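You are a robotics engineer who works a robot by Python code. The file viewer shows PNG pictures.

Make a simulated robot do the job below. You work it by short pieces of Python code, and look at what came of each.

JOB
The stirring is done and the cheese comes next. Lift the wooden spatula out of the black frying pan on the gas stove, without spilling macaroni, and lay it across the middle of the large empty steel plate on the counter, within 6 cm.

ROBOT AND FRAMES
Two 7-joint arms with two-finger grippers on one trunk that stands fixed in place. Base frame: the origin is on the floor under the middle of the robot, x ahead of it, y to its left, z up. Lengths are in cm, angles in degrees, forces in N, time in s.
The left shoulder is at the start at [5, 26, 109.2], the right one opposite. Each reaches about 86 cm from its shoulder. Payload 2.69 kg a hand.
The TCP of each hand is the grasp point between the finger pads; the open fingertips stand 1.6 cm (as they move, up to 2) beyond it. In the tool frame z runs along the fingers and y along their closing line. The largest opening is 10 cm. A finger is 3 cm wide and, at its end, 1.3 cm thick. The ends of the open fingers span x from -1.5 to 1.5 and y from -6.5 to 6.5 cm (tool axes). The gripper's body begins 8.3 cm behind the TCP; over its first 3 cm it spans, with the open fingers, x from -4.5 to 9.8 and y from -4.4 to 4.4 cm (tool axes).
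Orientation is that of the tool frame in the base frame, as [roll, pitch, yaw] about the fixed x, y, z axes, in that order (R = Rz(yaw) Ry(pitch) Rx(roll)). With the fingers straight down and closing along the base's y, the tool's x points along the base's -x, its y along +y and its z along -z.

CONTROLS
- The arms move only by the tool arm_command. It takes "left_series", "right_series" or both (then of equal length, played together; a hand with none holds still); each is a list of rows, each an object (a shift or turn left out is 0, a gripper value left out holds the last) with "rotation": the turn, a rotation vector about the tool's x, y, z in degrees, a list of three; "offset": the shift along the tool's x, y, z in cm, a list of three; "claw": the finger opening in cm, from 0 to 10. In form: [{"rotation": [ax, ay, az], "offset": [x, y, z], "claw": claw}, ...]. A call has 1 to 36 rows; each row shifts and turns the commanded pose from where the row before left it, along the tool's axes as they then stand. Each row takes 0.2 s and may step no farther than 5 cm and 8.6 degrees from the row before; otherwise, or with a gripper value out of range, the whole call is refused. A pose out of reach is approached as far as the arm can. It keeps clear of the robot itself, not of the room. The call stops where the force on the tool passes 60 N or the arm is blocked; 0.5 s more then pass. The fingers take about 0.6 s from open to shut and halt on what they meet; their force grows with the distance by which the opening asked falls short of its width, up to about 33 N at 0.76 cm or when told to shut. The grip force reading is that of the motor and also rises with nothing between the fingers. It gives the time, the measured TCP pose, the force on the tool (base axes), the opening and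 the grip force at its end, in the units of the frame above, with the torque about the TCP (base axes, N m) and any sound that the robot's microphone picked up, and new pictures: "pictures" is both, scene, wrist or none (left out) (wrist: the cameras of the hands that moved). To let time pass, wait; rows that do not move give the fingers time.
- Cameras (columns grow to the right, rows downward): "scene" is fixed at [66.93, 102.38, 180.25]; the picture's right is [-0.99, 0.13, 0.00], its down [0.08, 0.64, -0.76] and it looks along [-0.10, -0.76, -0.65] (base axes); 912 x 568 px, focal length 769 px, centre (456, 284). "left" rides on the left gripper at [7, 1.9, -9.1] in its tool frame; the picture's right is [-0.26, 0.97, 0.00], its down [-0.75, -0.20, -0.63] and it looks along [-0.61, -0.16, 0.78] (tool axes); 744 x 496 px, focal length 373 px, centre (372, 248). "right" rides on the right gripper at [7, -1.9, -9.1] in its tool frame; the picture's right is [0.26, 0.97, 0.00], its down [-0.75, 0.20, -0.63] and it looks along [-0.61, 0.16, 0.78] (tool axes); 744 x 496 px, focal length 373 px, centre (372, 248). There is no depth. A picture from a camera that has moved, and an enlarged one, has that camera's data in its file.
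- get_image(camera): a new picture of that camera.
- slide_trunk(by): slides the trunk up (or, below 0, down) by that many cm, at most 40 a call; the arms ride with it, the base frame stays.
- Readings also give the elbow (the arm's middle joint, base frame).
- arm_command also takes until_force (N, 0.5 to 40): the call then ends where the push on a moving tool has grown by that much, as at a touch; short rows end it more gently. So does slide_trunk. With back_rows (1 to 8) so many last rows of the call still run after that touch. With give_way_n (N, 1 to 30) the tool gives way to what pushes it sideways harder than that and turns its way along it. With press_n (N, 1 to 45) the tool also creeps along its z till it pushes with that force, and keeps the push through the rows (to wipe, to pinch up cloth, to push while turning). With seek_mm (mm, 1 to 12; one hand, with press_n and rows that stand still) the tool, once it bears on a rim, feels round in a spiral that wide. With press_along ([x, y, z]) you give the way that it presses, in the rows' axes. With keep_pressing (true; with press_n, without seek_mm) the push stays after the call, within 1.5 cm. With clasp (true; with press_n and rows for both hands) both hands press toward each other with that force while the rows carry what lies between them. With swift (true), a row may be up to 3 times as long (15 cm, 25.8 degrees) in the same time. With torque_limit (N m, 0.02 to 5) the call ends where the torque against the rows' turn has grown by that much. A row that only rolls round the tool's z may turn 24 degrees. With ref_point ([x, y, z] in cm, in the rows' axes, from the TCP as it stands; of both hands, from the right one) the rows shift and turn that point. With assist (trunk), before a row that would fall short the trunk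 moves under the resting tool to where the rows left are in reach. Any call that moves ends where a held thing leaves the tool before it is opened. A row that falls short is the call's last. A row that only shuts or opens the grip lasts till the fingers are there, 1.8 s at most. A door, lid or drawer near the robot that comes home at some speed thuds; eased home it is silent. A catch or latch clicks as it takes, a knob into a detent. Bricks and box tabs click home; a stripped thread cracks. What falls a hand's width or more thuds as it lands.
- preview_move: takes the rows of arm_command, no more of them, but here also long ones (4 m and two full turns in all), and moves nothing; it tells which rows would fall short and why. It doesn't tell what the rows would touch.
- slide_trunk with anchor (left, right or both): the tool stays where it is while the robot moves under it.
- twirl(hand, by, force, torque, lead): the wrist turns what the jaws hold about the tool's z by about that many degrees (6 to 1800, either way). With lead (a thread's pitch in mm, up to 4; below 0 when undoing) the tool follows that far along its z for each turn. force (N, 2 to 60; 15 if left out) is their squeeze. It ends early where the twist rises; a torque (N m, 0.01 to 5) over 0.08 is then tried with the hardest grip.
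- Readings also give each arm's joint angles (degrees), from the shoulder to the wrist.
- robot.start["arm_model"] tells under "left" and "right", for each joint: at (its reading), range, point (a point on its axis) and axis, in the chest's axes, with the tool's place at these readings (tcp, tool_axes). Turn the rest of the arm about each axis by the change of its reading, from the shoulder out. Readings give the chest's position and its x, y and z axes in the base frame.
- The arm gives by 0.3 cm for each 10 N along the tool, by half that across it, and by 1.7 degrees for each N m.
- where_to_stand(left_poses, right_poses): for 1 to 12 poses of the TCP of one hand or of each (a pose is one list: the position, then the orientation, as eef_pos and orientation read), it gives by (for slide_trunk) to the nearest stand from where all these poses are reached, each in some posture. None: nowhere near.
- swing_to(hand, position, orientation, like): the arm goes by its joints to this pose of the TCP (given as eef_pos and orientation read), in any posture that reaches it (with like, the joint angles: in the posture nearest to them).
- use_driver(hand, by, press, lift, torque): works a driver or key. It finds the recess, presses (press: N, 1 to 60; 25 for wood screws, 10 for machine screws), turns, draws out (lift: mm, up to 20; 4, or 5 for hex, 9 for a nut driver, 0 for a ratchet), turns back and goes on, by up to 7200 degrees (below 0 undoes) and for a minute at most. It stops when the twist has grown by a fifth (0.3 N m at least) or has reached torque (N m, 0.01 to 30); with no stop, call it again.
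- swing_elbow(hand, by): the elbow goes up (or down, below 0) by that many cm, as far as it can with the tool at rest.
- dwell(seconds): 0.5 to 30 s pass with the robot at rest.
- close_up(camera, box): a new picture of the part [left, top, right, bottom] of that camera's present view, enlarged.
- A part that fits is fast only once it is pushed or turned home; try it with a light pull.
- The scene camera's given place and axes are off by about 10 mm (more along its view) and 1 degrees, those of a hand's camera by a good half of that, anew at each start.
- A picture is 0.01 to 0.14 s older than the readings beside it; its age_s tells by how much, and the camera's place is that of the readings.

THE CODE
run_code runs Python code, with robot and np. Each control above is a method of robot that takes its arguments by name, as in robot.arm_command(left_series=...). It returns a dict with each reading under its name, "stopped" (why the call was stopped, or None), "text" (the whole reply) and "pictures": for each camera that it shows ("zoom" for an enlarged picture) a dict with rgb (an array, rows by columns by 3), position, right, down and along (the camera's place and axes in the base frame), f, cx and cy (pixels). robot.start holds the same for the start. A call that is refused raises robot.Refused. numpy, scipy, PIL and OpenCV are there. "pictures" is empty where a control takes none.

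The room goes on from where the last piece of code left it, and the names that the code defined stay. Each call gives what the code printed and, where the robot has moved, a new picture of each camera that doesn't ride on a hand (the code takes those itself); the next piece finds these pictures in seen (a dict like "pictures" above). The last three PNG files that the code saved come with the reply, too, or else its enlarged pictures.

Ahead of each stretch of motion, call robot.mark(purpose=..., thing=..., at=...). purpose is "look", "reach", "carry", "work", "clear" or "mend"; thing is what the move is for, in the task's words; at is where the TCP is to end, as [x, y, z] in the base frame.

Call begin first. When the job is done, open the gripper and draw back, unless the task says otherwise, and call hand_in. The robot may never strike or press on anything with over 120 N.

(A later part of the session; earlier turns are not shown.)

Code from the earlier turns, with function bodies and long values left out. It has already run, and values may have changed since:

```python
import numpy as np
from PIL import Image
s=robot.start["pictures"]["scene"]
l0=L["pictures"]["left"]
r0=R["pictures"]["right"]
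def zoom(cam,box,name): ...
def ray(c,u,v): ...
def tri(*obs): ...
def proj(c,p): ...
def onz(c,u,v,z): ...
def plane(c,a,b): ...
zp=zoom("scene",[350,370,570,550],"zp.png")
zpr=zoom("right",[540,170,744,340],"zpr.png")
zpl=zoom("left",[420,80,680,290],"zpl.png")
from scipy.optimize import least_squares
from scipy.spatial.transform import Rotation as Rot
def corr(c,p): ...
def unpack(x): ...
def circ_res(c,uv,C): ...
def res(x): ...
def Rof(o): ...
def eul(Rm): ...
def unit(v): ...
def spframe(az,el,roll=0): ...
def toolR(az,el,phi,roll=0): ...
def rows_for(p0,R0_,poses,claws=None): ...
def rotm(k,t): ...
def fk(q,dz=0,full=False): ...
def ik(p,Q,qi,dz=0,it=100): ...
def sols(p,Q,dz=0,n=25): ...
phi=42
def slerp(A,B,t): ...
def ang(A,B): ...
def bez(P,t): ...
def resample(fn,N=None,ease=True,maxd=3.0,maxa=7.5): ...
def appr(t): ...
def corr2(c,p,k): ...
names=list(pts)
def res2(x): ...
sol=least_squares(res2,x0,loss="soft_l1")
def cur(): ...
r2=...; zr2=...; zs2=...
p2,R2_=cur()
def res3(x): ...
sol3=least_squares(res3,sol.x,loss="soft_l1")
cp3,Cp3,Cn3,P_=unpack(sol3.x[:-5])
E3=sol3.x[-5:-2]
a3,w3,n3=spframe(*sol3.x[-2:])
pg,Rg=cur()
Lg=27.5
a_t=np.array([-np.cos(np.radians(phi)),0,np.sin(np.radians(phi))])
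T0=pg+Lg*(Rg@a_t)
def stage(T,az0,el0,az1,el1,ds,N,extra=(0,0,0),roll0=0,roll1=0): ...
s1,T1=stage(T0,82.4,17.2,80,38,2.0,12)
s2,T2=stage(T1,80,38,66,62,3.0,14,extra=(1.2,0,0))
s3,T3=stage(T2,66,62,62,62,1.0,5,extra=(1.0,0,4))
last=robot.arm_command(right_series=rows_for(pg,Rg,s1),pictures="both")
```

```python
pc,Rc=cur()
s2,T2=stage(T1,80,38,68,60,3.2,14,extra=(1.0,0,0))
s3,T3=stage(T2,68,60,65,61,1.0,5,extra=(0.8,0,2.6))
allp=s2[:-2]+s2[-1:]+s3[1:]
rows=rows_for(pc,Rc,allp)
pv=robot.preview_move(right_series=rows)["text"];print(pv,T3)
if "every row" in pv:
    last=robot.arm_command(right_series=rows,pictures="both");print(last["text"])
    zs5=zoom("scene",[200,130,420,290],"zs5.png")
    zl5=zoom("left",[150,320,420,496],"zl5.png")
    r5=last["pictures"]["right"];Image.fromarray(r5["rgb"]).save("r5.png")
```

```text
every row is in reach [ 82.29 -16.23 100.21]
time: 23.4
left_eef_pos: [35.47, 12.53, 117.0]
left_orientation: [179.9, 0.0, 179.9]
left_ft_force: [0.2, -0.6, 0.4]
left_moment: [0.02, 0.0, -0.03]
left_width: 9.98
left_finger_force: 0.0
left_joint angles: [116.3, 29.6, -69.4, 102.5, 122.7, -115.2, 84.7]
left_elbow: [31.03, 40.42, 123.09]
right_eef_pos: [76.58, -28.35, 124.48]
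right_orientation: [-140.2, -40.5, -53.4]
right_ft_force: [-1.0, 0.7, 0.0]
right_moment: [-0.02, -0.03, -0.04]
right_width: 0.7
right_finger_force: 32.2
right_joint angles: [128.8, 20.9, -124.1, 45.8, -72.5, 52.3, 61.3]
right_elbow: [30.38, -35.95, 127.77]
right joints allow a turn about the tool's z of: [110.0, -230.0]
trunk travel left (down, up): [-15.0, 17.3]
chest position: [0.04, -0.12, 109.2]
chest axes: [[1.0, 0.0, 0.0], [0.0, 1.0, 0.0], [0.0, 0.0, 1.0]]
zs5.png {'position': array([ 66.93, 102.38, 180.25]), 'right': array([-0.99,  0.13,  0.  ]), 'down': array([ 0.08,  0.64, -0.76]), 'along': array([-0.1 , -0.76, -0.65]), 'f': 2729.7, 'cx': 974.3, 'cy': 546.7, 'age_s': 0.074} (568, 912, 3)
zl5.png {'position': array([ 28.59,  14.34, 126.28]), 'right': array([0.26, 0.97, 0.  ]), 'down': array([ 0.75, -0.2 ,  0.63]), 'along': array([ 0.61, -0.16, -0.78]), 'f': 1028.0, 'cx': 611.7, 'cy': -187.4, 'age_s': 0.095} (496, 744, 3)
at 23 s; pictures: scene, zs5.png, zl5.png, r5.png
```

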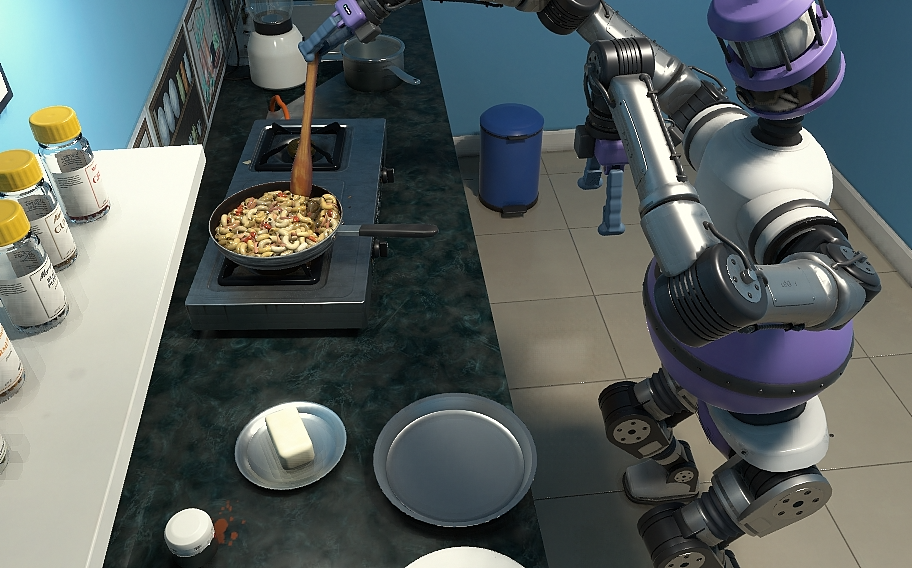

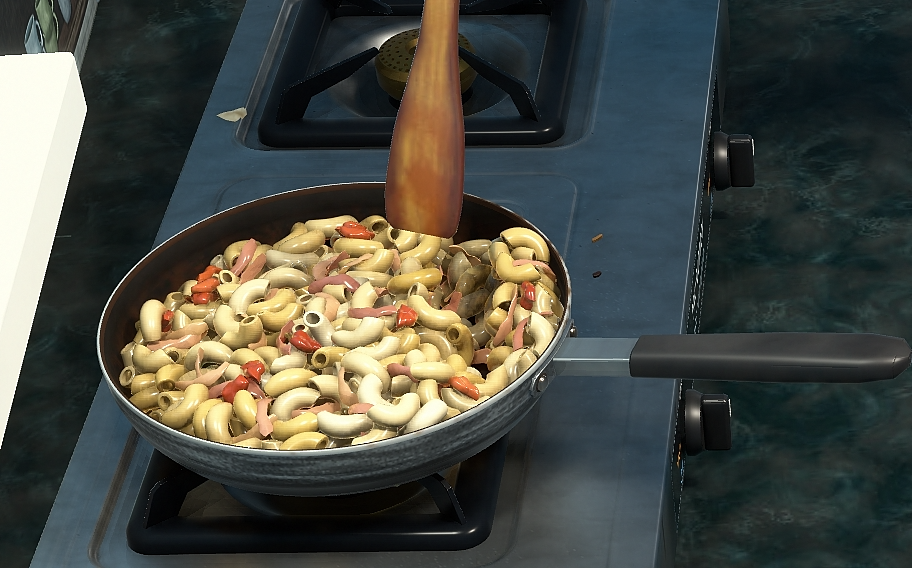

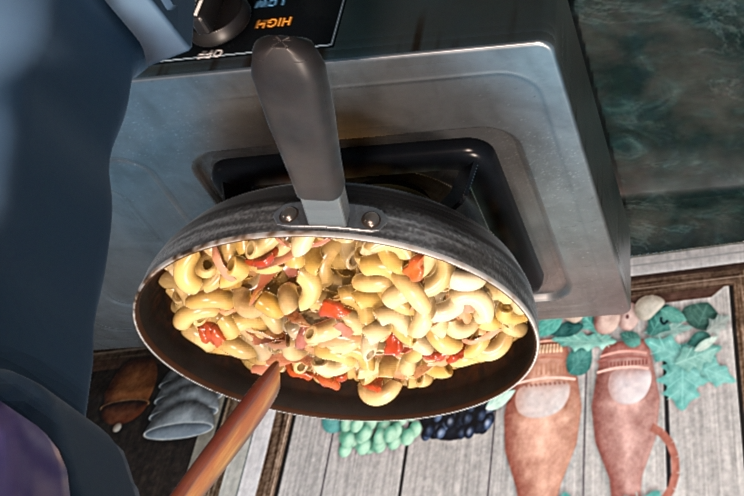

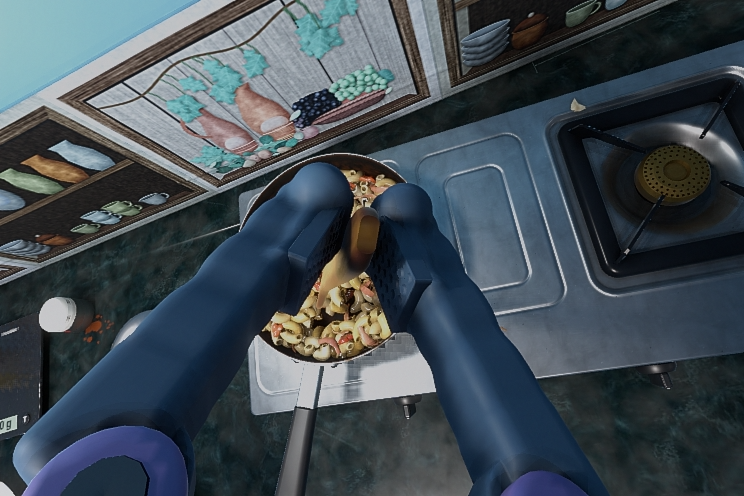

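```python
pc,Rc=cur()
zl5b=zoom("left",[195,425,285,485],"zl5b.png")
zs5b=zoom("scene",[240,130,360,205],"zs5b.png")
ZS5=corr(zs5,cp3["s"]);ZL5=corr2(zl5,cp3["l"],"l")
for uv in ((387,226),(420,234),(453,238)):
    p,e=tri((ZS5,*uv),(ZL5,277,363));d=Rc.T@(p-pc);print(p,e,d,d@a_t)
    o,dd=ray(ZS5,*uv);t=((pc-o)@Rc[:,1])/(dd@Rc[:,1]);d=Rc.T@(o+dd*t-pc);print("  in plane",d,d@a_t, d@np.cross(a_t,[0,-1,0]))
```

```text
zl5b.png {'position': array([ 28.59,  14.34, 126.28]), 'right': array([0.26, 0.97, 0.  ]), 'down': array([ 0.75, -0.2 ,  0.63]), 'along': array([ 0.61, -0.16, -0.78]), 'f': 3084.0, 'cx': 1463.2, 'cy': -1463.2, 'age_s': 0.095} (496, 744, 3)
zs5b.png {'position': array([ 66.93, 102.38, 180.25]), 'right': array([-0.99,  0.13,  0.  ]), 'down': array([ 0.08,  0.64, -0.76]), 'along': array([-0.1 , -0.76, -0.65]), 'f': 5823.4, 'cx': 1637.4, 'cy': 1166.3, 'age_s': 0.074} (568, 912, 3)
[ 83.6  -19.38 100.45] [0.39, 0.39] [-17.9    2.    19.56] 26.39319782370747
  in plane [-18.01   0.    18.43] 25.72037215803339 1.6437258236762886
[ 81.83 -18.13 101.03] [0.08, 0.08] [-19.09   1.38  17.77] 26.073174909934135
  in plane [-19.33   0.    17.08] 25.79693223096598 -0.24131457332216588
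[ 80.06 -16.92 101.69] [0.12, 0.12] [-20.2    0.76  15.92] 25.665628298347727
  in plane [-20.48   0.    15.63] 25.672084453705015 -2.0893038560132506
at 23 s; pictures: zl5b.png, zs5b.png
```

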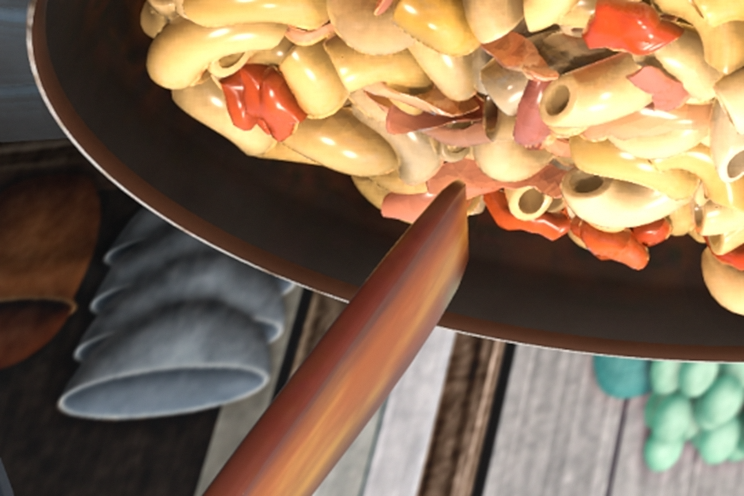

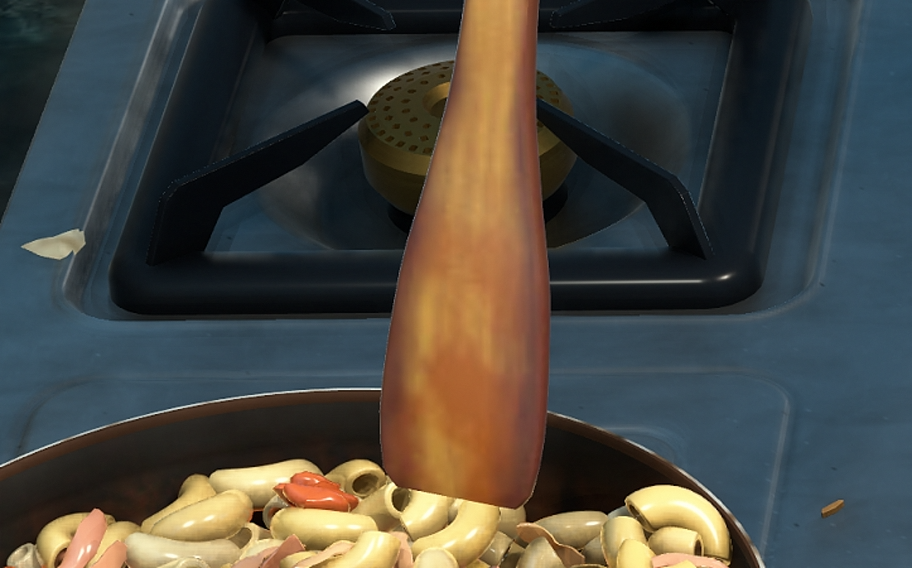

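```python
floor=[("s",zp,[(225,300),(440,126),(658,290),(300,170),(580,172)]),("r",zpr,[(340,389),(500,349),(620,256),(654,170)]),("l",zpl,[(550,200),(530,272),(500,103)])]
def rf(x): return np.concatenate([circ_res(corr2(c,cp3[k],k),np.array(uv,float),np.r_[Cp3[:2],x]) for k,c,uv in floor])
sf=least_squares(rf,[82,10.4]);print("floor edge z,r",sf.x,sf.fun)
inner=[("s",zp,[(199,285),(440,84),(684,280)])]
si=least_squares(lambda x:np.concatenate([circ_res(corr2(c,cp3[k],k),np.array(uv,float),np.r_[Cp3[:2],x]) for k,c,uv in inner]),[84.5,11.7]);print("rim inner",si.x)
L0=corr2(l0,cp3["l"],"l");R0=corr2(r0,cp3["r"],"r");S=corr(s,cp3["s"])
Pe=plane(L0,(100,214),(700,68)); Pe2=plane(R0,(100,40),(600,165))
for uv in ((490,305),(510,390)):
    o,d=ray(S,*uv);print([ (o+d*(Pa[1]-Pa[0]@o)/(Pa[0]@d)).round(1) for Pa in (Pe,Pe2)])
Cpl=Cp3.copy()
def place(az,el=5.5,roll=3,dist=15.6):
    ah=spframe(az,0)[0];Q=toolR(az,el,phi,roll)
    p=np.r_[(Cpl[:3]-dist*ah)[:2],Cpl[2]+0.45+(dist-11.8)*np.tan(np.radians(el+1.5))]
    return p,Q
azp=65
Gp,Rp=place(azp);print(Gp,Rp[:,2],eul(Rp))
qc=np.array(last["right_joint angles"])
Gh=Gp+[0.5,-1.0,6.5]
qh,e=ik(Gh,Rp,[65,-5,-105,88,-15,-75,5]);print(qh,e,fk(qh,0,True)[2][3])
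tipv=25.8*a_t+[0,0.75,0]
def seg_d(P,A,B):
    t=np.clip(((P-A)@(B-A))/((B-A)@(B-A)),0,1);return np.linalg.norm(P-(A+t[:,None]*(B-A)),axis=1)
tsn=np.linspace(0,1,25)
def cost(x,show=False):
    c1=qc+(qh-qc)*.25+x[:7];c2=qc+(qh-qc)*.5+x[7:14];c3=qc+(qh-qc)*.75+x[14:]
    qs_=[bez([qc,c1,c2,c3,qh],t) for t in tsn];F_=[fk(q,0,True) for q in qs_]
    P=np.array([f[0] for f in F_]);Tt=np.array([f[0]+f[1]@tipv for f in F_]);W=np.array([f[2][5] for f in F_])
    r=[np.diff(P,axis=0).ravel()/2,np.diff(Tt,axis=0).ravel()/3,np.concatenate([Rot.from_matrix(A[1].T@B[1]).as_rotvec(degrees=True) for A,B in zip(F_[:-1],F_[1:])])/3,np.diff(qs_,axis=0).ravel()/8]
    # heights over the stove and the pan
    need=np.interp(Tt[:,1],[-16,-10,2,12,28],[100.5,103,103,98,88]);r.append(np.maximum(0,need-Tt[:,2])*2)
    for lam,rad in ((0,7),(0.5,11),(1,11)):
        X=P+(W-P)*lam
        r.append(np.maximum(0,rad+2-seg_d(X,np.array([57.5,-6.3,99.8]),np.array([76,-13,97.]))))
        r.append(np.maximum(0,rad+5-seg_d(X,np.array([35.5,6.5,116]),np.array([35.5,18.5,116.]))))
        r.append(np.maximum(0,rad+8-seg_d(X,np.array([35.5,12.5,124]),np.array([35.5,12.5,140.]))))
    r.append(np.maximum(0,Gh[2]-P[:,2])*2)
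    if show:
        for q,f,t_ in list(zip(qs_,F_,Tt))[::2]: print(q.round(0),f[0].round(0),"tip",t_.round(0),"wrist",f[2][5].round(0),"z",f[1][:,2].round(2))
        return [qc,c1,c2,c3,qh]
    return np.concatenate(r)
so=least_squares(cost,np.zeros(21),max_nfev=25,x_scale=10)
Qc=cost(so.x,True)
```

```text
floor edge z,r [82.51 10.49] [-0.72 -0.5   2.01 -1.27 -3.68  0.03  0.24  1.33 -0.73  1.68  1.81 -0.21]
rim inner [84.44 11.63]
[array([47.9, -6.6, 81.2]), array([47.9, -6.4, 81.4])]
[array([47.7, 15.6, 81.5]), array([47.7, 15.2, 81.1])]
[52.19 16.01 85.43] [ 0.95  0.29 -0.1 ] [-95.91  -2.08 -73.04]
[ 71.09  -2.65 -98.96  93.38 -14.45 -81.32   3.61] 0.011197250145507159 [ 36.07 -22.52  98.33]
[ 129.   21. -124.   46.  -72.   52.   61.] [ 77. -28. 125.] tip [ 82. -18. 102.] wrist [ 60. -28. 137.] z [ 0.81 -0.02 -0.58]
[ 132.   20. -133.   51.  -59.   42.   61.] [ 77. -25. 124.] tip [ 82. -11. 103.] wrist [ 60. -27. 135.] z [ 0.83  0.11 -0.54]
[ 135.   18. -140.   56.  -46.   33.   60.] [ 76. -20. 123.] tip [ 81.  -4. 103.] wrist [ 59. -25. 133.] z [ 0.83  0.23 -0.51]
[ 136.   15. -145.   62.  -33.   23.   56.] [ 76. -16. 121.] tip [ 79.   2. 103.] wrist [ 59. -23. 130.] z [ 0.82  0.32 -0.46]
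[ 136.   12. -147.   67.  -22.   13.   52.] [ 75. -11. 119.] tip [ 78.   8. 103.] wrist [ 58. -20. 127.] z [ 0.82  0.41 -0.41]
[ 135.   10. -147.   72.  -12.    3.   47.] [ 74.  -7. 117.] tip [ 77.  15. 103.] wrist [ 57. -16. 124.] z [ 0.82  0.47 -0.34]
[ 132.    7. -144.   77.   -4.   -8.   40.] [ 73.  -2. 114.] tip [ 76.  21. 102.] wrist [ 56. -12. 119.] z [ 0.82  0.5  -0.26]
[ 127.    5. -139.   80.    2.  -21.   34.] [ 71.   3. 111.] tip [ 75.  26. 101.] wrist [ 54.  -8. 115.] z [ 0.84  0.51 -0.19]
[ 121.    4. -132.   84.    6.  -33.   27.] [ 68.   7. 108.] tip [73. 31. 99.] wrist [ 51.  -3. 111.] z [ 0.86  0.49 -0.14]
[ 112.    2. -123.   86.    8.  -46.   21.] [ 65.  10. 104.] tip [72. 34. 97.] wrist [ 47.   1. 106.] z [ 0.88  0.46 -0.11]
[ 101.    1. -114.   89.    5.  -59.   15.] [ 62.  13. 100.] tip [70. 37. 95.] wrist [ 43.   4. 102.] z [ 0.91  0.41 -0.1 ]
[  87.   -1. -106.   91.   -2.  -71.    9.] [58. 14. 96.] tip [67. 38. 92.] wrist [39.  7. 98.] z [ 0.93  0.35 -0.11]
[ 71.  -3. -99.  93. -14. -81.   4.] [53. 15. 92.] tip [63. 38. 89.] wrist [33.  9. 94.] z [ 0.95  0.29 -0.1 ]
at 23 s; pictures: none, as the robot has not moved
```

```python
pq,Rq=fk(qc)
pe,Re=fk(qh)
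def carry_fn(t):
    p,Q=fk(bez(Qc,t))
    p=p+(pc-pq)*(1-t)+(Gh-pe)*t
    Q=Q@slerp(np.eye(3),Rq.T@Rc,1-t)
    return p,Q
cpath=resample(carry_fn,maxd=3.2,maxa=5.0);print(len(cpath))
ah=spframe(azp,0)[0]
tail=[(Gp,Rp),(Gp-6*ah,Rp),(Gp-9*ah+[0,0,8],Rp)]
print(robot.preview_move(right_series=rows_for(pc,Rc,cpath+tail))["text"])
for p,Q in cpath[::3]: print(p.round(1),(p+Q@tipv).round(1),eul(Q).round(0))
```

```text
24
right hand would fall short: row 16, 17, 18, 19, 20, 21, 22, 23, 24, 25, 26, 27 (row 16: joint 5 at its end (1 is at the shoulder); short by 3.0 cm and 2.0 degrees; another posture of the arm reaches the last pose; with assist the robot looks for a place from which the rows are in reach)
[ 76.6 -27.7 124.4] [ 81.7 -16.3 101.8] [-139.  -40.  -54.]
[ 76.3 -21.2 122.9] [ 80.8  -5.5 102.9] [-128.  -33.  -53.]
[ 75.1 -12.9 119.5] [ 78.4   6.5 102.8] [-119.  -27.  -51.]
[ 73.4  -4.9 115.7] [ 76.6  17.  102.3] [-109.  -23.  -52.]
[ 70.9   2.5 111.1] [ 74.9  25.9 101. ] [-102.  -19.  -55.]
[ 67.    8.6 105.8] [72.5 32.7 98.3] [-97. -14. -59.]
[61.6 12.8 99.9] [69.4 36.8 94.4] [-96.  -9. -65.]
[55.2 14.7 93.8] [65.3 38.1 90. ] [-96.  -4. -71.]
at 23 s; pictures: scene
```

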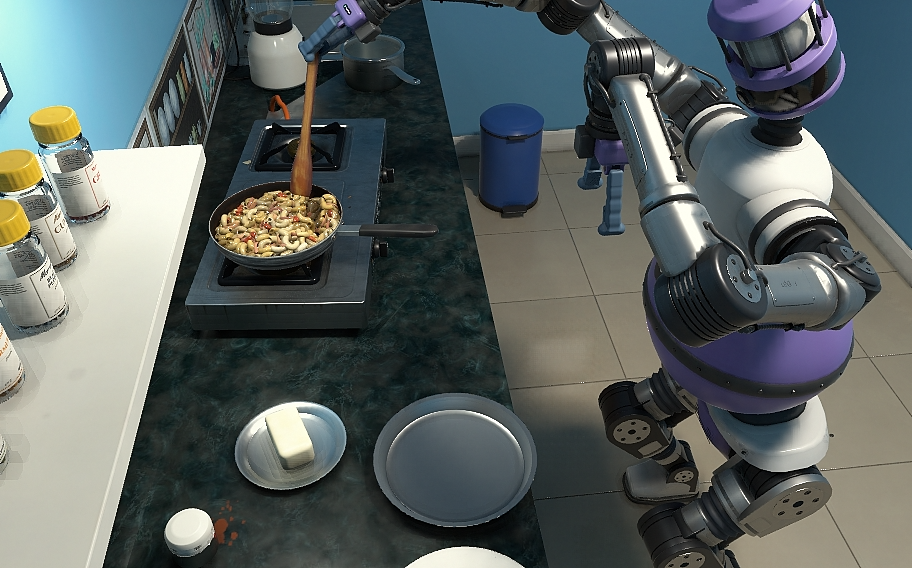

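```python
def mk(Qc_):
    def fn(t):
        p,Q=fk(bez(Qc_,t))
        return p+(pc-pq)*(1-t)+(Gh-pe)*t, Q@slerp(np.eye(3),Rq.T@Rc,1-t)
    return resample(fn,maxd=3.2,maxa=5.0)
variants={}
for j3t in (-125,-112,-100,-85):
    def cost2(x):
        Qx=[qc,qc+(qh-qc)*.25+x[:7],qc+(qh-qc)*.5+x[7:14],qc+(qh-qc)*.75+x[14:],qh]
        return np.r_[cost(x),[(bez(Qx,t)[2]-j3t)/2 for t in (0.35,0.5,0.65)]]
    so=least_squares(cost2,np.zeros(21),max_nfev=15,x_scale=10);x=so.x
    Qx=[qc,qc+(qh-qc)*.25+x[:7],qc+(qh-qc)*.5+x[7:14],qc+(qh-qc)*.75+x[14:],qh]
    cpth=mk(Qx);variants[j3t]=(Qx,cpth,x)
    print(j3t,len(cpth),round(so.cost,1),robot.preview_move(right_series=rows_for(pc,Rc,cpth+tail))["text"])
    cost(x,True)
```

```text
-125 26 67.0 every row is in reach
[ 129.   21. -124.   46.  -72.   52.   61.] [ 77. -28. 125.] tip [ 82. -18. 102.] wrist [ 60. -28. 137.] z [ 0.81 -0.02 -0.58]
[ 127.   23. -122.   49.  -65.   44.   59.] [ 77. -25. 124.] tip [ 82. -11. 103.] wrist [ 60. -29. 135.] z [ 0.83  0.16 -0.54]
[ 126.   24. -122.   53.  -56.   37.   55.] [ 77. -22. 122.] tip [ 81.  -4. 103.] wrist [ 61. -28. 132.] z [ 0.82  0.31 -0.49]
[ 125.   24. -124.   58.  -47.   29.   50.] [ 77. -17. 120.] tip [ 79.   2. 103.] wrist [ 61. -26. 129.] z [ 0.79  0.44 -0.43]
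[ 124.   23. -125.   63.  -38.   20.   45.] [ 76. -12. 118.] tip [ 77.   9. 103.] wrist [ 60. -23. 126.] z [ 0.77  0.53 -0.36]
[ 123.   21. -126.   68.  -28.   10.   40.] [ 75.  -7. 117.] tip [ 75.  15. 104.] wrist [ 59. -20. 123.] z [ 0.75  0.6  -0.28]
[ 121.   18. -127.   73.  -19.   -2.   35.] [ 73.  -2. 115.] tip [ 74.  21. 104.] wrist [ 58. -15. 119.] z [ 0.75  0.63 -0.19]
[ 119.   15. -126.   78.  -10.  -15.   30.] [ 71.   2. 113.] tip [ 73.  27. 104.] wrist [ 55. -11. 115.] z [ 0.77  0.62 -0.12]
[ 115.   11. -123.   83.   -4.  -29.   25.] [ 69.   6. 110.] tip [ 72.  31. 103.] wrist [ 52.  -6. 111.] z [ 0.81  0.58 -0.08]
[ 110.    7. -119.   88.    1.  -43.   20.] [ 66.  10. 106.] tip [ 70.  34. 100.] wrist [ 48.  -1. 107.] z [ 0.85  0.52 -0.06]
[ 101.    3. -113.   91.    1.  -57.   15.] [ 61.  12. 102.] tip [68. 37. 96.] wrist [ 43.   3. 103.] z [ 0.89  0.45 -0.07]
[  88.   -0. -107.   93.   -4.  -70.    9.] [57. 14. 97.] tip [65. 39. 93.] wrist [38.  7. 99.] z [ 0.92  0.38 -0.08]
[ 71.  -3. -99.  93. -14. -81.   4.] [53. 15. 92.] tip [63. 38. 89.] wrist [33.  9. 94.] z [ 0.95  0.29 -0.1 ]
-112 27 70.6 every row is in reach
[ 129.   21. -124.   46.  -72.   52.   61.] [ 77. -28. 125.] tip [ 82. -18. 102.] wrist [ 60. -28. 137.] z [ 0.81 -0.02 -0.58]
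[ 125.   24. -119.   48.  -67.   45.   57.] [ 78. -25. 123.] tip [ 82. -11. 103.] wrist [ 61. -29. 134.] z [ 0.83  0.18 -0.53]
[ 122.   27. -116.   52.  -60.   37.   52.] [ 78. -22. 122.] tip [ 81.  -4. 103.] wrist [ 61. -29. 131.] z [ 0.82  0.35 -0.46]
[ 119.   28. -114.   56.  -51.   29.   45.] [ 77. -18. 120.] tip [ 79.   2. 104.] wrist [ 61. -28. 128.] z [ 0.79  0.49 -0.37]
[ 116.   28. -113.   61.  -42.   20.   38.] [ 77. -13. 119.] tip [ 77.   8. 105.] wrist [ 61. -26. 124.] z [ 0.76  0.59 -0.27]
[ 114.   26. -113.   67.  -32.   10.   31.] [ 75.  -8. 118.] tip [ 75.  15. 106.] wrist [ 60. -22. 121.] z [ 0.74  0.65 -0.17]
[ 112.   24. -113.   73.  -23.   -1.   25.] [ 73.  -3. 116.] tip [ 74.  21. 107.] wrist [ 58. -17. 118.] z [ 0.74  0.67 -0.08]
[ 110.   21. -112.   79.  -15.  -14.   20.] [ 71.   1. 114.] tip [ 72.  26. 107.] wrist [ 56. -12. 115.] z [ 0.76  0.65 -0.02]
[ 108.   16. -112.   84.   -8.  -28.   16.] [ 69.   5. 111.] tip [ 71.  31. 106.] wrist [ 52.  -7. 111.] z [ 0.8  0.6 -0. ]
[ 103.   12. -110.   89.   -4.  -43.   12.] [ 65.   9. 107.] tip [ 70.  34. 102.] wrist [ 48.  -2. 108.] z [ 0.84  0.54 -0.01]
[  97.    7. -107.   92.   -3.  -57.    9.] [ 61.  12. 103.] tip [68. 36. 98.] wrist [ 43.   2. 103.] z [ 0.88  0.46 -0.04]
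[  86.    2. -104.   94.   -6.  -70.    7.] [57. 14. 98.] tip [66. 38. 94.] wrist [38.  6. 99.] z [ 0.92  0.39 -0.06]
[ 71.  -3. -99.  93. -14. -81.   4.] [53. 15. 92.] tip [63. 38. 89.] wrist [33.  9. 94.] z [ 0.95  0.29 -0.1 ]
-100 28 75.9 every row is in reach
[ 129.   21. -124.   46.  -72.   52.   61.] [ 77. -28. 125.] tip [ 82. -18. 102.] wrist [ 60. -28. 137.] z [ 0.81 -0.02 -0.58]
[ 124.   25. -115.   48.  -69.   45.   56.] [ 78. -26. 123.] tip [ 82. -11. 103.] wrist [ 61. -30. 134.] z [ 0.83  0.19 -0.52]
[ 119.   28. -109.   51.  -63.   38.   49.] [ 78. -23. 121.] tip [ 81.  -4. 103.] wrist [ 61. -30. 130.] z [ 0.82  0.37 -0.43]
[ 114.   30. -105.   55.  -55.   30.   41.] [ 78. -19. 120.] tip [ 80.   2. 104.] wrist [ 62. -29. 127.] z [ 0.79  0.52 -0.33]
[ 110.   30. -102.   60.  -46.   22.   33.] [ 77. -14. 119.] tip [ 78.   8. 106.] wrist [ 62. -27. 123.] z [ 0.75  0.62 -0.21]
[ 106.   30. -100.   66.  -36.   12.   25.] [ 76. -10. 118.] tip [ 76.  14. 108.] wrist [ 61. -24. 120.] z [ 0.73  0.68 -0.09]
[ 104.   28. -100.   72.  -27.    0.   18.] [ 74.  -5. 117.] tip [ 74.  20. 109.] wrist [ 59. -19. 117.] z [0.72 0.69 0.01]
[ 102.   24. -100.   79.  -19.  -13.   12.] [ 71.   0. 115.] tip [ 72.  25. 110.] wrist [ 56. -14. 114.] z [0.74 0.67 0.06]
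[ 100.   20. -101.   85.  -12.  -27.    8.] [ 69.   5. 113.] tip [ 71.  30. 108.] wrist [ 52.  -8. 111.] z [0.78 0.62 0.07]
[  97.   15. -101.   90.   -8.  -41.    5.] [ 65.   8. 109.] tip [ 69.  33. 105.] wrist [ 48.  -3. 108.] z [0.83 0.55 0.04]
[  92.   10. -101.   94.   -6.  -56.    4.] [ 61.  11. 104.] tip [ 67.  36. 100.] wrist [ 43.   1. 104.] z [ 0.88  0.48 -0.  ]
[  84.    4. -101.   95.   -8.  -70.    4.] [57. 13. 98.] tip [65. 38. 95.] wrist [38.  5. 99.] z [ 0.92  0.39 -0.05]
[ 71.  -3. -99.  93. -14. -81.   4.] [53. 15. 92.] tip [63. 38. 89.] wrist [33.  9. 94.] z [ 0.95  0.29 -0.1 ]
-85 30 84.9 every row is in reach
[ 129.   21. -124.   46.  -72.   52.   61.] [ 77. -28. 125.] tip [ 82. -18. 102.] wrist [ 60. -28. 137.] z [ 0.81 -0.02 -0.58]
[ 122.   26. -111.   48.  -72.   45.   56.] [ 78. -26. 123.] tip [ 83. -11. 103.] wrist [ 61. -30. 134.] z [ 0.84  0.21 -0.5 ]
[ 114.   30. -100.   51.  -68.   38.   48.] [ 78. -23. 122.] tip [ 82.  -5. 104.] wrist [ 62. -31. 130.] z [ 0.83  0.4  -0.4 ]
[107.  32. -93.  55. -61.  31.  38.] [ 78. -20. 120.] tip [ 81.   1. 105.] wrist [ 62. -31. 126.] z [ 0.79  0.55 -0.27]
[101.  32. -88.  60. -52.  23.  29.] [ 77. -16. 119.] tip [ 79.   7. 107.] wrist [ 62. -29. 122.] z [ 0.75  0.64 -0.13]
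[ 96.  32. -85.  65. -43.  13.  20.] [ 76. -11. 119.] tip [ 77.  13. 110.] wrist [ 61. -26. 118.] z [0.72 0.69 0.01]
[ 93.  30. -84.  72. -34.   2.  11.] [ 74.  -7. 118.] tip [ 75.  18. 112.] wrist [ 59. -21. 116.] z [0.71 0.69 0.12]
[ 91.  27. -85.  79. -25. -11.   5.] [ 71.  -2. 117.] tip [ 73.  24. 113.] wrist [ 57. -15. 113.] z [0.73 0.66 0.17]
[ 90.  23. -87.  86. -18. -25.   0.] [ 68.   3. 114.] tip [ 71.  28. 112.] wrist [ 53. -10. 111.] z [0.77 0.62 0.17]
[ 89.  19. -90.  92. -13. -40.  -2.] [ 65.   7. 111.] tip [ 69.  32. 108.] wrist [ 48.  -5. 108.] z [0.82 0.56 0.12]
[ 86.  13. -94.  96. -10. -55.  -2.] [ 61.  10. 105.] tip [ 67.  35. 102.] wrist [ 43.   0. 104.] z [0.87 0.49 0.05]
[ 81.   6. -97.  97. -11. -69.  -0.] [57. 13. 99.] tip [65. 37. 96.] wrist [ 38.   4. 100.] z [ 0.92  0.4  -0.03]
[ 71.  -3. -99.  93. -14. -81.   4.] [53. 15. 92.] tip [63. 38. 89.] wrist [33.  9. 94.] z [ 0.95  0.29 -0.1 ]
at 23 s; pictures: scene
```

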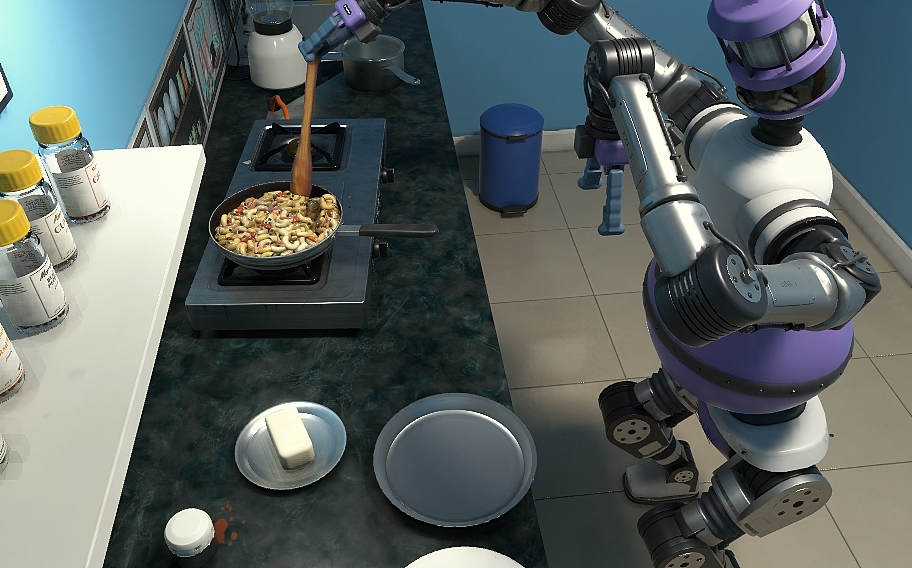

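```python
Qx=variants[-112][0];Gh2=Gp+[0,-0.3,4.0]
def fn(t):
    p,Q=fk(bez(Qx,t))
    return p+(pc-pq)*(1-t)+(Gh-pe)*t+(Gh2-Gh)*t**8+np.array([0,0,1.0])*np.sin(np.pi*t), Q@slerp(np.eye(3),Rq.T@Rc,1-t)
cpath=resample(fn,maxd=3.0,maxa=4.5);print(len(cpath))
box=np.array([[x,y,z] for x in np.linspace(-4.5,9.8,6) for y in (-4.4,0,4.4) for z in (-8.3,-11.3)])
print("gap to pan handle",min(seg_d(p+box@Q.T,np.array([57.5,-6.3,99.8]),np.array([76,-13,97.])).min() for p,Q in cpath))
rows=rows_for(pc,Rc,cpath)
pv=robot.preview_move(right_series=rows_for(pc,Rc,cpath+tail))["text"];print(pv)
if "every row" in pv:
    robot.mark(purpose="carry",thing="wooden spatula",at=[float(v) for v in Gp])
    last=robot.arm_command(right_series=rows,pictures="both");print(last["text"]);print(Gh2,eul(Rp))
    zs6=zoom("scene",[350,340,630,540],"zs6.png")
    zl6=zoom("left",[330,40,680,300],"zl6.png")
    r6=last["pictures"]["right"];Image.fromarray(r6["rgb"]).save("r6.png")
```

```text
30
gap to pan handle 3.8268833148728416
every row is in reach
time: 29.8
left_eef_pos: [35.49, 12.55, 116.96]
left_orientation: [179.9, 0.0, 179.9]
left_ft_force: [0.3, -0.1, -0.4]
left_moment: [0.0, -0.01, 0.04]
left_width: 9.98
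left_finger_force: 0.1
left_joint angles: [116.3, 29.6, -69.4, 102.5, 122.7, -115.2, 84.7]
left_elbow: [31.33, 40.81, 122.94]
right_eef_pos: [52.2, 15.82, 89.11]
right_orientation: [-95.8, -2.2, -73.1]
right_ft_force: [0.3, 0.5, -0.6]
right_moment: [-0.02, 0.03, 0.01]
right_width: 0.7
right_finger_force: 32.4
right_joint angles: [88.2, -11.7, -120.1, 90.2, 1.1, -83.9, 27.2]
right_elbow: [36.89, -17.83, 107.07]
right joints allow a turn about the tool's z of: [180.0, -220.0]
trunk travel left (down, up): [-15.0, 17.3]
chest position: [0.05, -0.11, 109.2]
chest axes: [[1.0, 0.0, -0.0002], [0.0, 1.0, -0.0002], [0.0002, 0.0002, 1.0]]
[52.19 15.71 89.43] [-95.91  -2.08 -73.04]
zs6.png {'position': array([ 66.93, 102.38, 180.25]), 'right': array([-0.99,  0.13,  0.  ]), 'down': array([ 0.08,  0.64, -0.76]), 'along': array([-0.1 , -0.76, -0.65]), 'f': 2183.8, 'cx': 359.4, 'cy': -159.0, 'age_s': 0.1} (568, 912, 3)
zl6.png {'position': array([ 28.61,  14.35, 126.24]), 'right': array([0.26, 0.97, 0.  ]), 'down': array([ 0.75, -0.2 ,  0.63]), 'along': array([ 0.61, -0.16, -0.78]), 'f': 711.7, 'cx': 118.3, 'cy': 396.8, 'age_s': 0.088} (496, 744, 3)
at 30 s; pictures: scene, zs6.png, zl6.png, r6.png
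```

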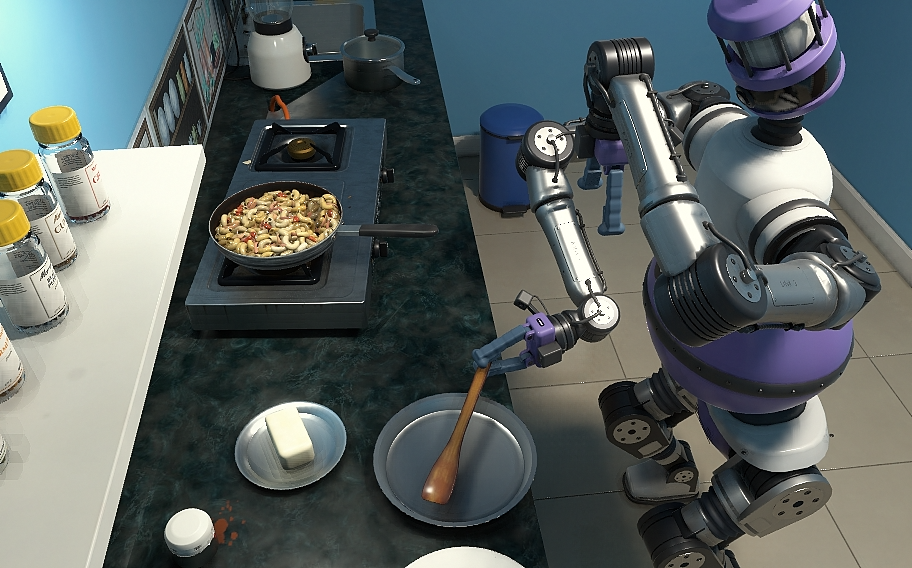

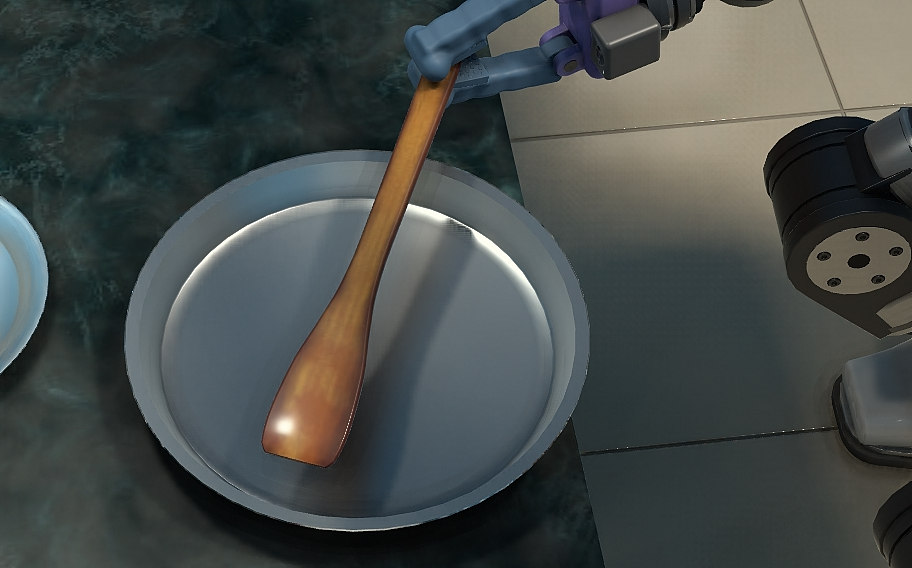

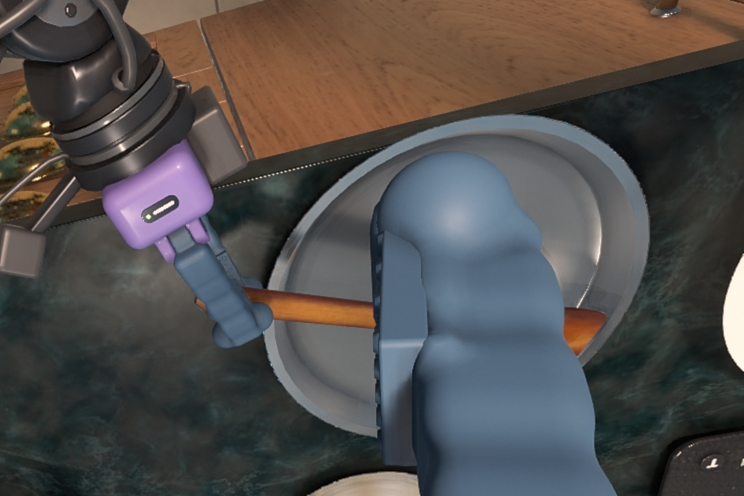

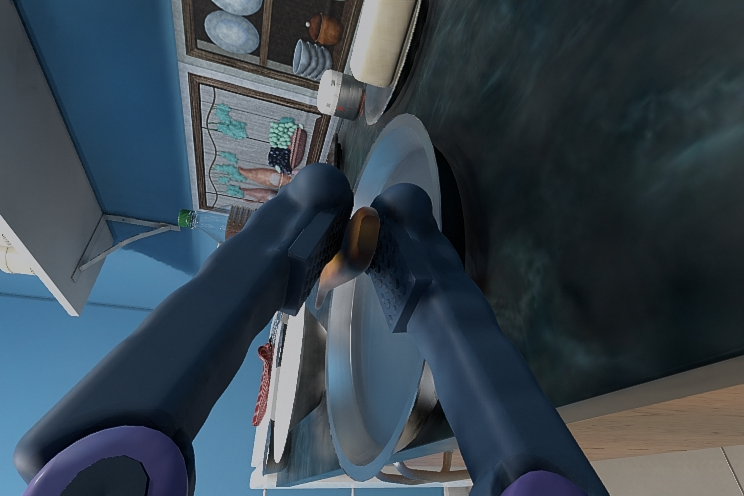

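```python
pc,Rc=cur()
plate3=[("r",r6,[(406,114),(432,145),(361,481),(326,390),(328,330),(380,134),(412,425),(441,200)]),("l",zl6,[(650,230),(500,114),(266,325),(340,421),(340,177)]),("s",zs6,[(125,335),(350,150),(590,330),(355,531)])]
def res4(x):
    cpp,Cpp,_,_=unpack(x[:-8]);tipc=x[-3:]
    r=[res3(x[:-3])]
    for k,c,uv in plate3: r.append(circ_res(corr2(c,cpp[k],k),np.array(uv,float),Cpp)/(1.2 if k=="r" else 2))
    r.append((proj(corr(zs6,cpp["s"]),pc+Rc@[0,-1.05,1.1])-[427,53])/[3,4])
    r.append((proj(corr2(zl6,cpp["l"],"l"),pc+Rc@[0,-1.05,1.1])-[243,326])/3)
    r.append((proj(corr(zs6,cpp["s"]),tipc)-[328,467])/3);r.append((proj(corr2(zl6,cpp["l"],"l"),tipc)-[606,318])/3)
    return np.concatenate(r)
sol4=least_squares(res4,np.r_[sol3.x,61,40,86],loss="soft_l1")
cp4,Cp4,_,_=unpack(sol4.x[:-8]);print(cp4,Cp4,sol4.fun[-25:])
tc=sol4.x[-3:];d=Rc.T@(tc-pc);print("tip corner",tc,d,d@a_t,d@np.cross(a_t,[0,-1,0]))
ZS6=corr(zs6,cp4["s"])
for uv in ((264,450),(296,462),(328,467)):
    p=onz(ZS6,*uv,tc[2]);print(p,np.linalg.norm(p[:2]-Cp4[:2]))
for tp in ([-1.5,1,2.0],[-1.9,1,1.2],[-1.5,1,0]): print("finger gap",np.linalg.norm((pc+Rc@tp)[:2]-Cp4[:2])-Cp4[3])
print("tcp dist",np.linalg.norm(pc[:2]-Cp4[:2]))
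```

```text
{'s': array([-0.02, -0.33, -0.51,  0.05, -0.04,  0.98]), 'r': array([0.5 , 0.05, 0.04, 0.59, 0.22, 0.19]), 'l': array([ 0.55,  0.02,  0.04,  0.35,  0.14, -0.65])} [58.8  30.15 84.42 12.42] [ 0.25 -0.45 -0.32  0.59  0.03  0.7   4.83  0.04  0.06  0.59 -1.2  -3.24  1.26 -0.25 -0.01  0.13 -0.02 -0.81  0.8  -0.01 -0.34 -0.18 -0.11  0.09
 -0.25]
tip corner [61.38 39.75 86.03] [-20.33   0.7   15.89] 25.740524913168088 -1.7933761298086952
[64.43 38.42 86.03] 10.007611107911929
[62.91 39.3  86.03] 10.033449243048222
[61.36 39.77 86.03] 9.957159834642802
finger gap 1.024468030002529
finger gap 1.2508835168988437
finger gap 2.369872018369298
tcp dist 15.774059655196401
at 30 s; pictures: none, as the robot has not moved
```

```python
ah=spframe(azp,0)[0]
dz=np.cumsum([0.5,0.5,0.5,0.5,0.5,0.4,0.3,0.25,0.2,0.15,0.15,0.1])
poses=[(pc+ah*0.1*min(1,d/2)-[0,0,d],Rc) for d in dz]
robot.mark(purpose="carry",thing="wooden spatula",at=[float(v) for v in poses[-1][0]])
last=robot.arm_command(right_series=rows_for(pc,Rc,poses),until_force=2.0,pictures="both");print(last["text"])
zs7=zoom("scene",[350,340,630,540],"zs7.png")
zl7=zoom("left",[330,40,680,300],"zl7.png")
r7=last["pictures"]["right"];Image.fromarray(r7["rgb"]).save("r7.png")
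```

```text
time: 32.8
left_eef_pos: [35.47, 12.53, 117.0]
left_orientation: [179.9, 0.0, 179.9]
left_ft_force: [-0.9, 1.1, 0.1]
left_moment: [0.0, -0.02, -0.03]
left_width: 9.98
left_finger_force: 0.0
left_joint angles: [116.3, 29.7, -69.4, 102.5, 122.7, -115.2, 84.7]
left_elbow: [31.11, 40.86, 122.79]
right_eef_pos: [52.2, 15.79, 85.48]
right_orientation: [-95.9, -2.1, -73.1]
right_ft_force: [1.5, 0.3, 1.4]
right_moment: [0.04, 0.02, 0.01]
right_width: 0.63
right_finger_force: 31.8
right_joint angles: [81.1, -11.4, -120.2, 86.1, -5.0, -83.0, 26.1]
right_elbow: [36.57, -17.91, 103.34]
right joints allow a turn about the tool's z of: [180.0, -210.0]
trunk travel left (down, up): [-15.0, 17.2]
chest position: [0.04, -0.12, 109.22]
chest axes: [[1.0, 0.0, 0.0], [0.0, 1.0, 0.0], [0.0, 0.0, 1.0]]
stopped in row 12 (right hand): the force on the tool changed by as much as was asked; the commanded pose now lies on the row's line, as far along as the tool got
zs7.png {'position': array([ 66.93, 102.38, 180.25]), 'right': array([-0.99,  0.13,  0.  ]), 'down': array([ 0.08,  0.64, -0.76]), 'along': array([-0.1 , -0.76, -0.65]), 'f': 2183.8, 'cx': 359.4, 'cy': -159.0, 'age_s': 0.082} (568, 912, 3)
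zl7.png {'position': array([ 28.58,  14.33, 126.27]), 'right': array([0.26, 0.97, 0.  ]), 'down': array([ 0.75, -0.2 ,  0.63]), 'along': array([ 0.61, -0.16, -0.78]), 'f': 711.7, 'cx': 118.3, 'cy': 396.8, 'age_s': 0.07} (496, 744, 3)
at 33 s; pictures: scene, zs7.png, zl7.png, r7.png
```

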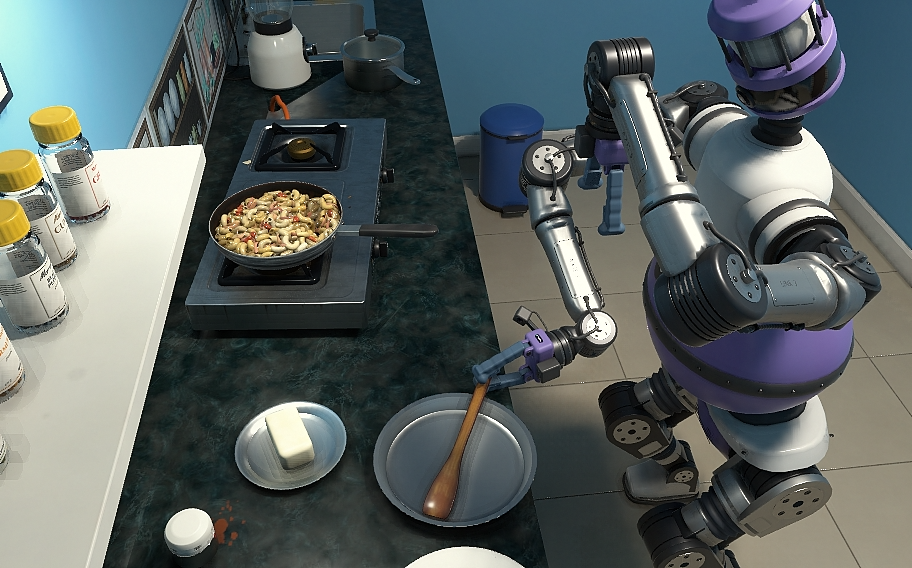

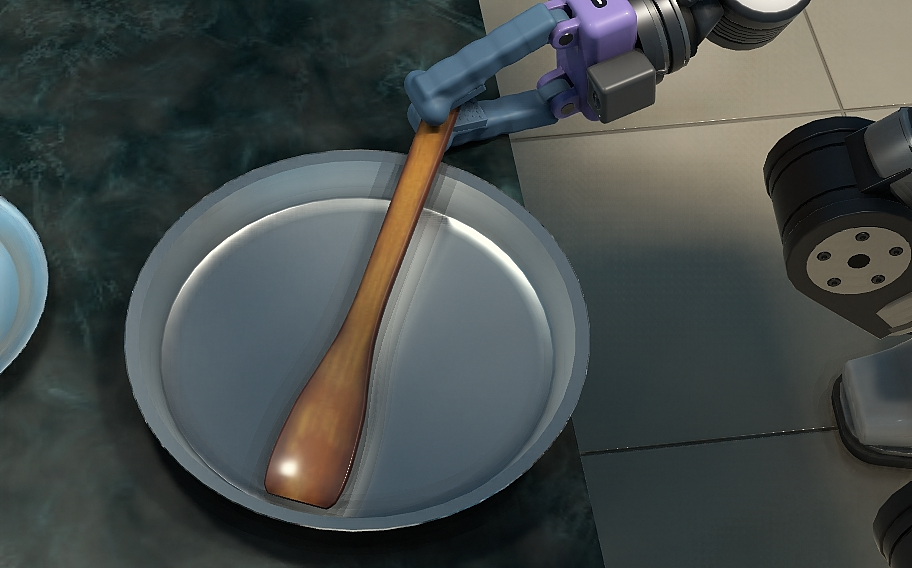

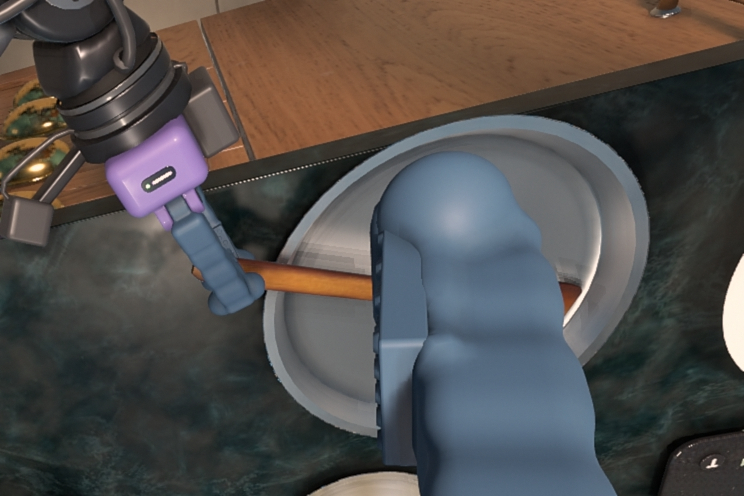

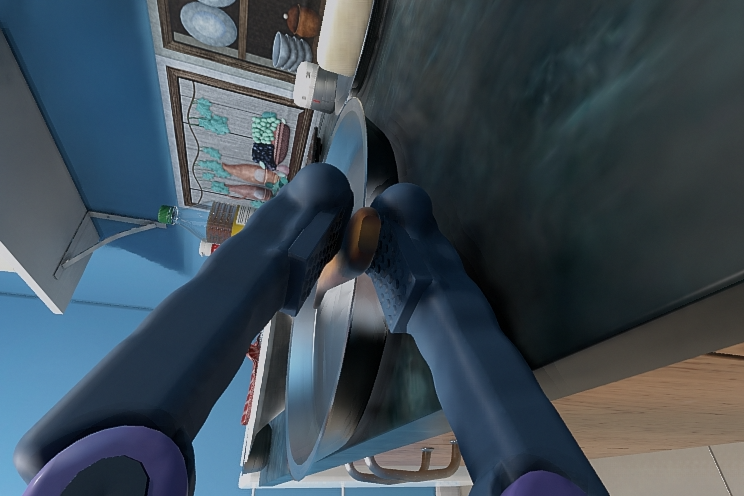

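```python
pc,Rc=cur()
Pend=pc-13*ah+[0,0,9]
robot.mark(purpose="clear",thing="wooden spatula",at=[float(v) for v in Pend])
last=robot.arm_command(right_series=[{"claw":2.6}],pictures="both");print(last["text"])
zs8=zoom("scene",[350,340,630,540],"zs8.png")
r8=last["pictures"]["right"];Image.fromarray(r8["rgb"]).save("r8.png")
```

```text
time: 33.3
left_eef_pos: [35.47, 12.53, 117.0]
left_orientation: [179.9, 0.0, 179.9]
left_ft_force: [0.2, -0.7, 0.5]
left_mean force: [-0.44, -0.11, 0.0]
left_moment: [0.0, 0.0, -0.01]
left_width: 9.98
left_finger_force: 0.0
left_joint angles: [116.3, 29.7, -69.4, 102.5, 122.7, -115.2, 84.7]
left_elbow: [31.11, 40.86, 122.79]
right_eef_pos: [52.2, 15.78, 85.48]
right_orientation: [-95.9, -2.1, -73.1]
right_ft_force: [0.0, -1.4, 0.1]
right_mean force: [-0.01, -0.02, 0.29]
right_moment: [-0.03, 0.01, 0.0]
right_width: 2.58
right_finger_force: 0.2
right_joint angles: [81.1, -11.4, -120.2, 86.1, -5.0, -83.0, 26.1]
right_elbow: [36.57, -17.91, 103.34]
right joints allow a turn about the tool's z of: [180.0, -210.0]
trunk travel left (down, up): [-15.0, 17.2]
chest position: [0.04, -0.12, 109.22]
chest axes: [[1.0, 0.0, 0.0], [0.0, 1.0, 0.0], [0.0, 0.0, 1.0]]
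zs8.png {'position': array([ 66.93, 102.38, 180.25]), 'right': array([-0.99,  0.13,  0.  ]), 'down': array([ 0.08,  0.64, -0.76]), 'along': array([-0.1 , -0.76, -0.65]), 'f': 2183.8, 'cx': 359.4, 'cy': -159.0, 'age_s': 0.097} (568, 912, 3)
at 33 s; pictures: scene, zs8.png, r8.png
```

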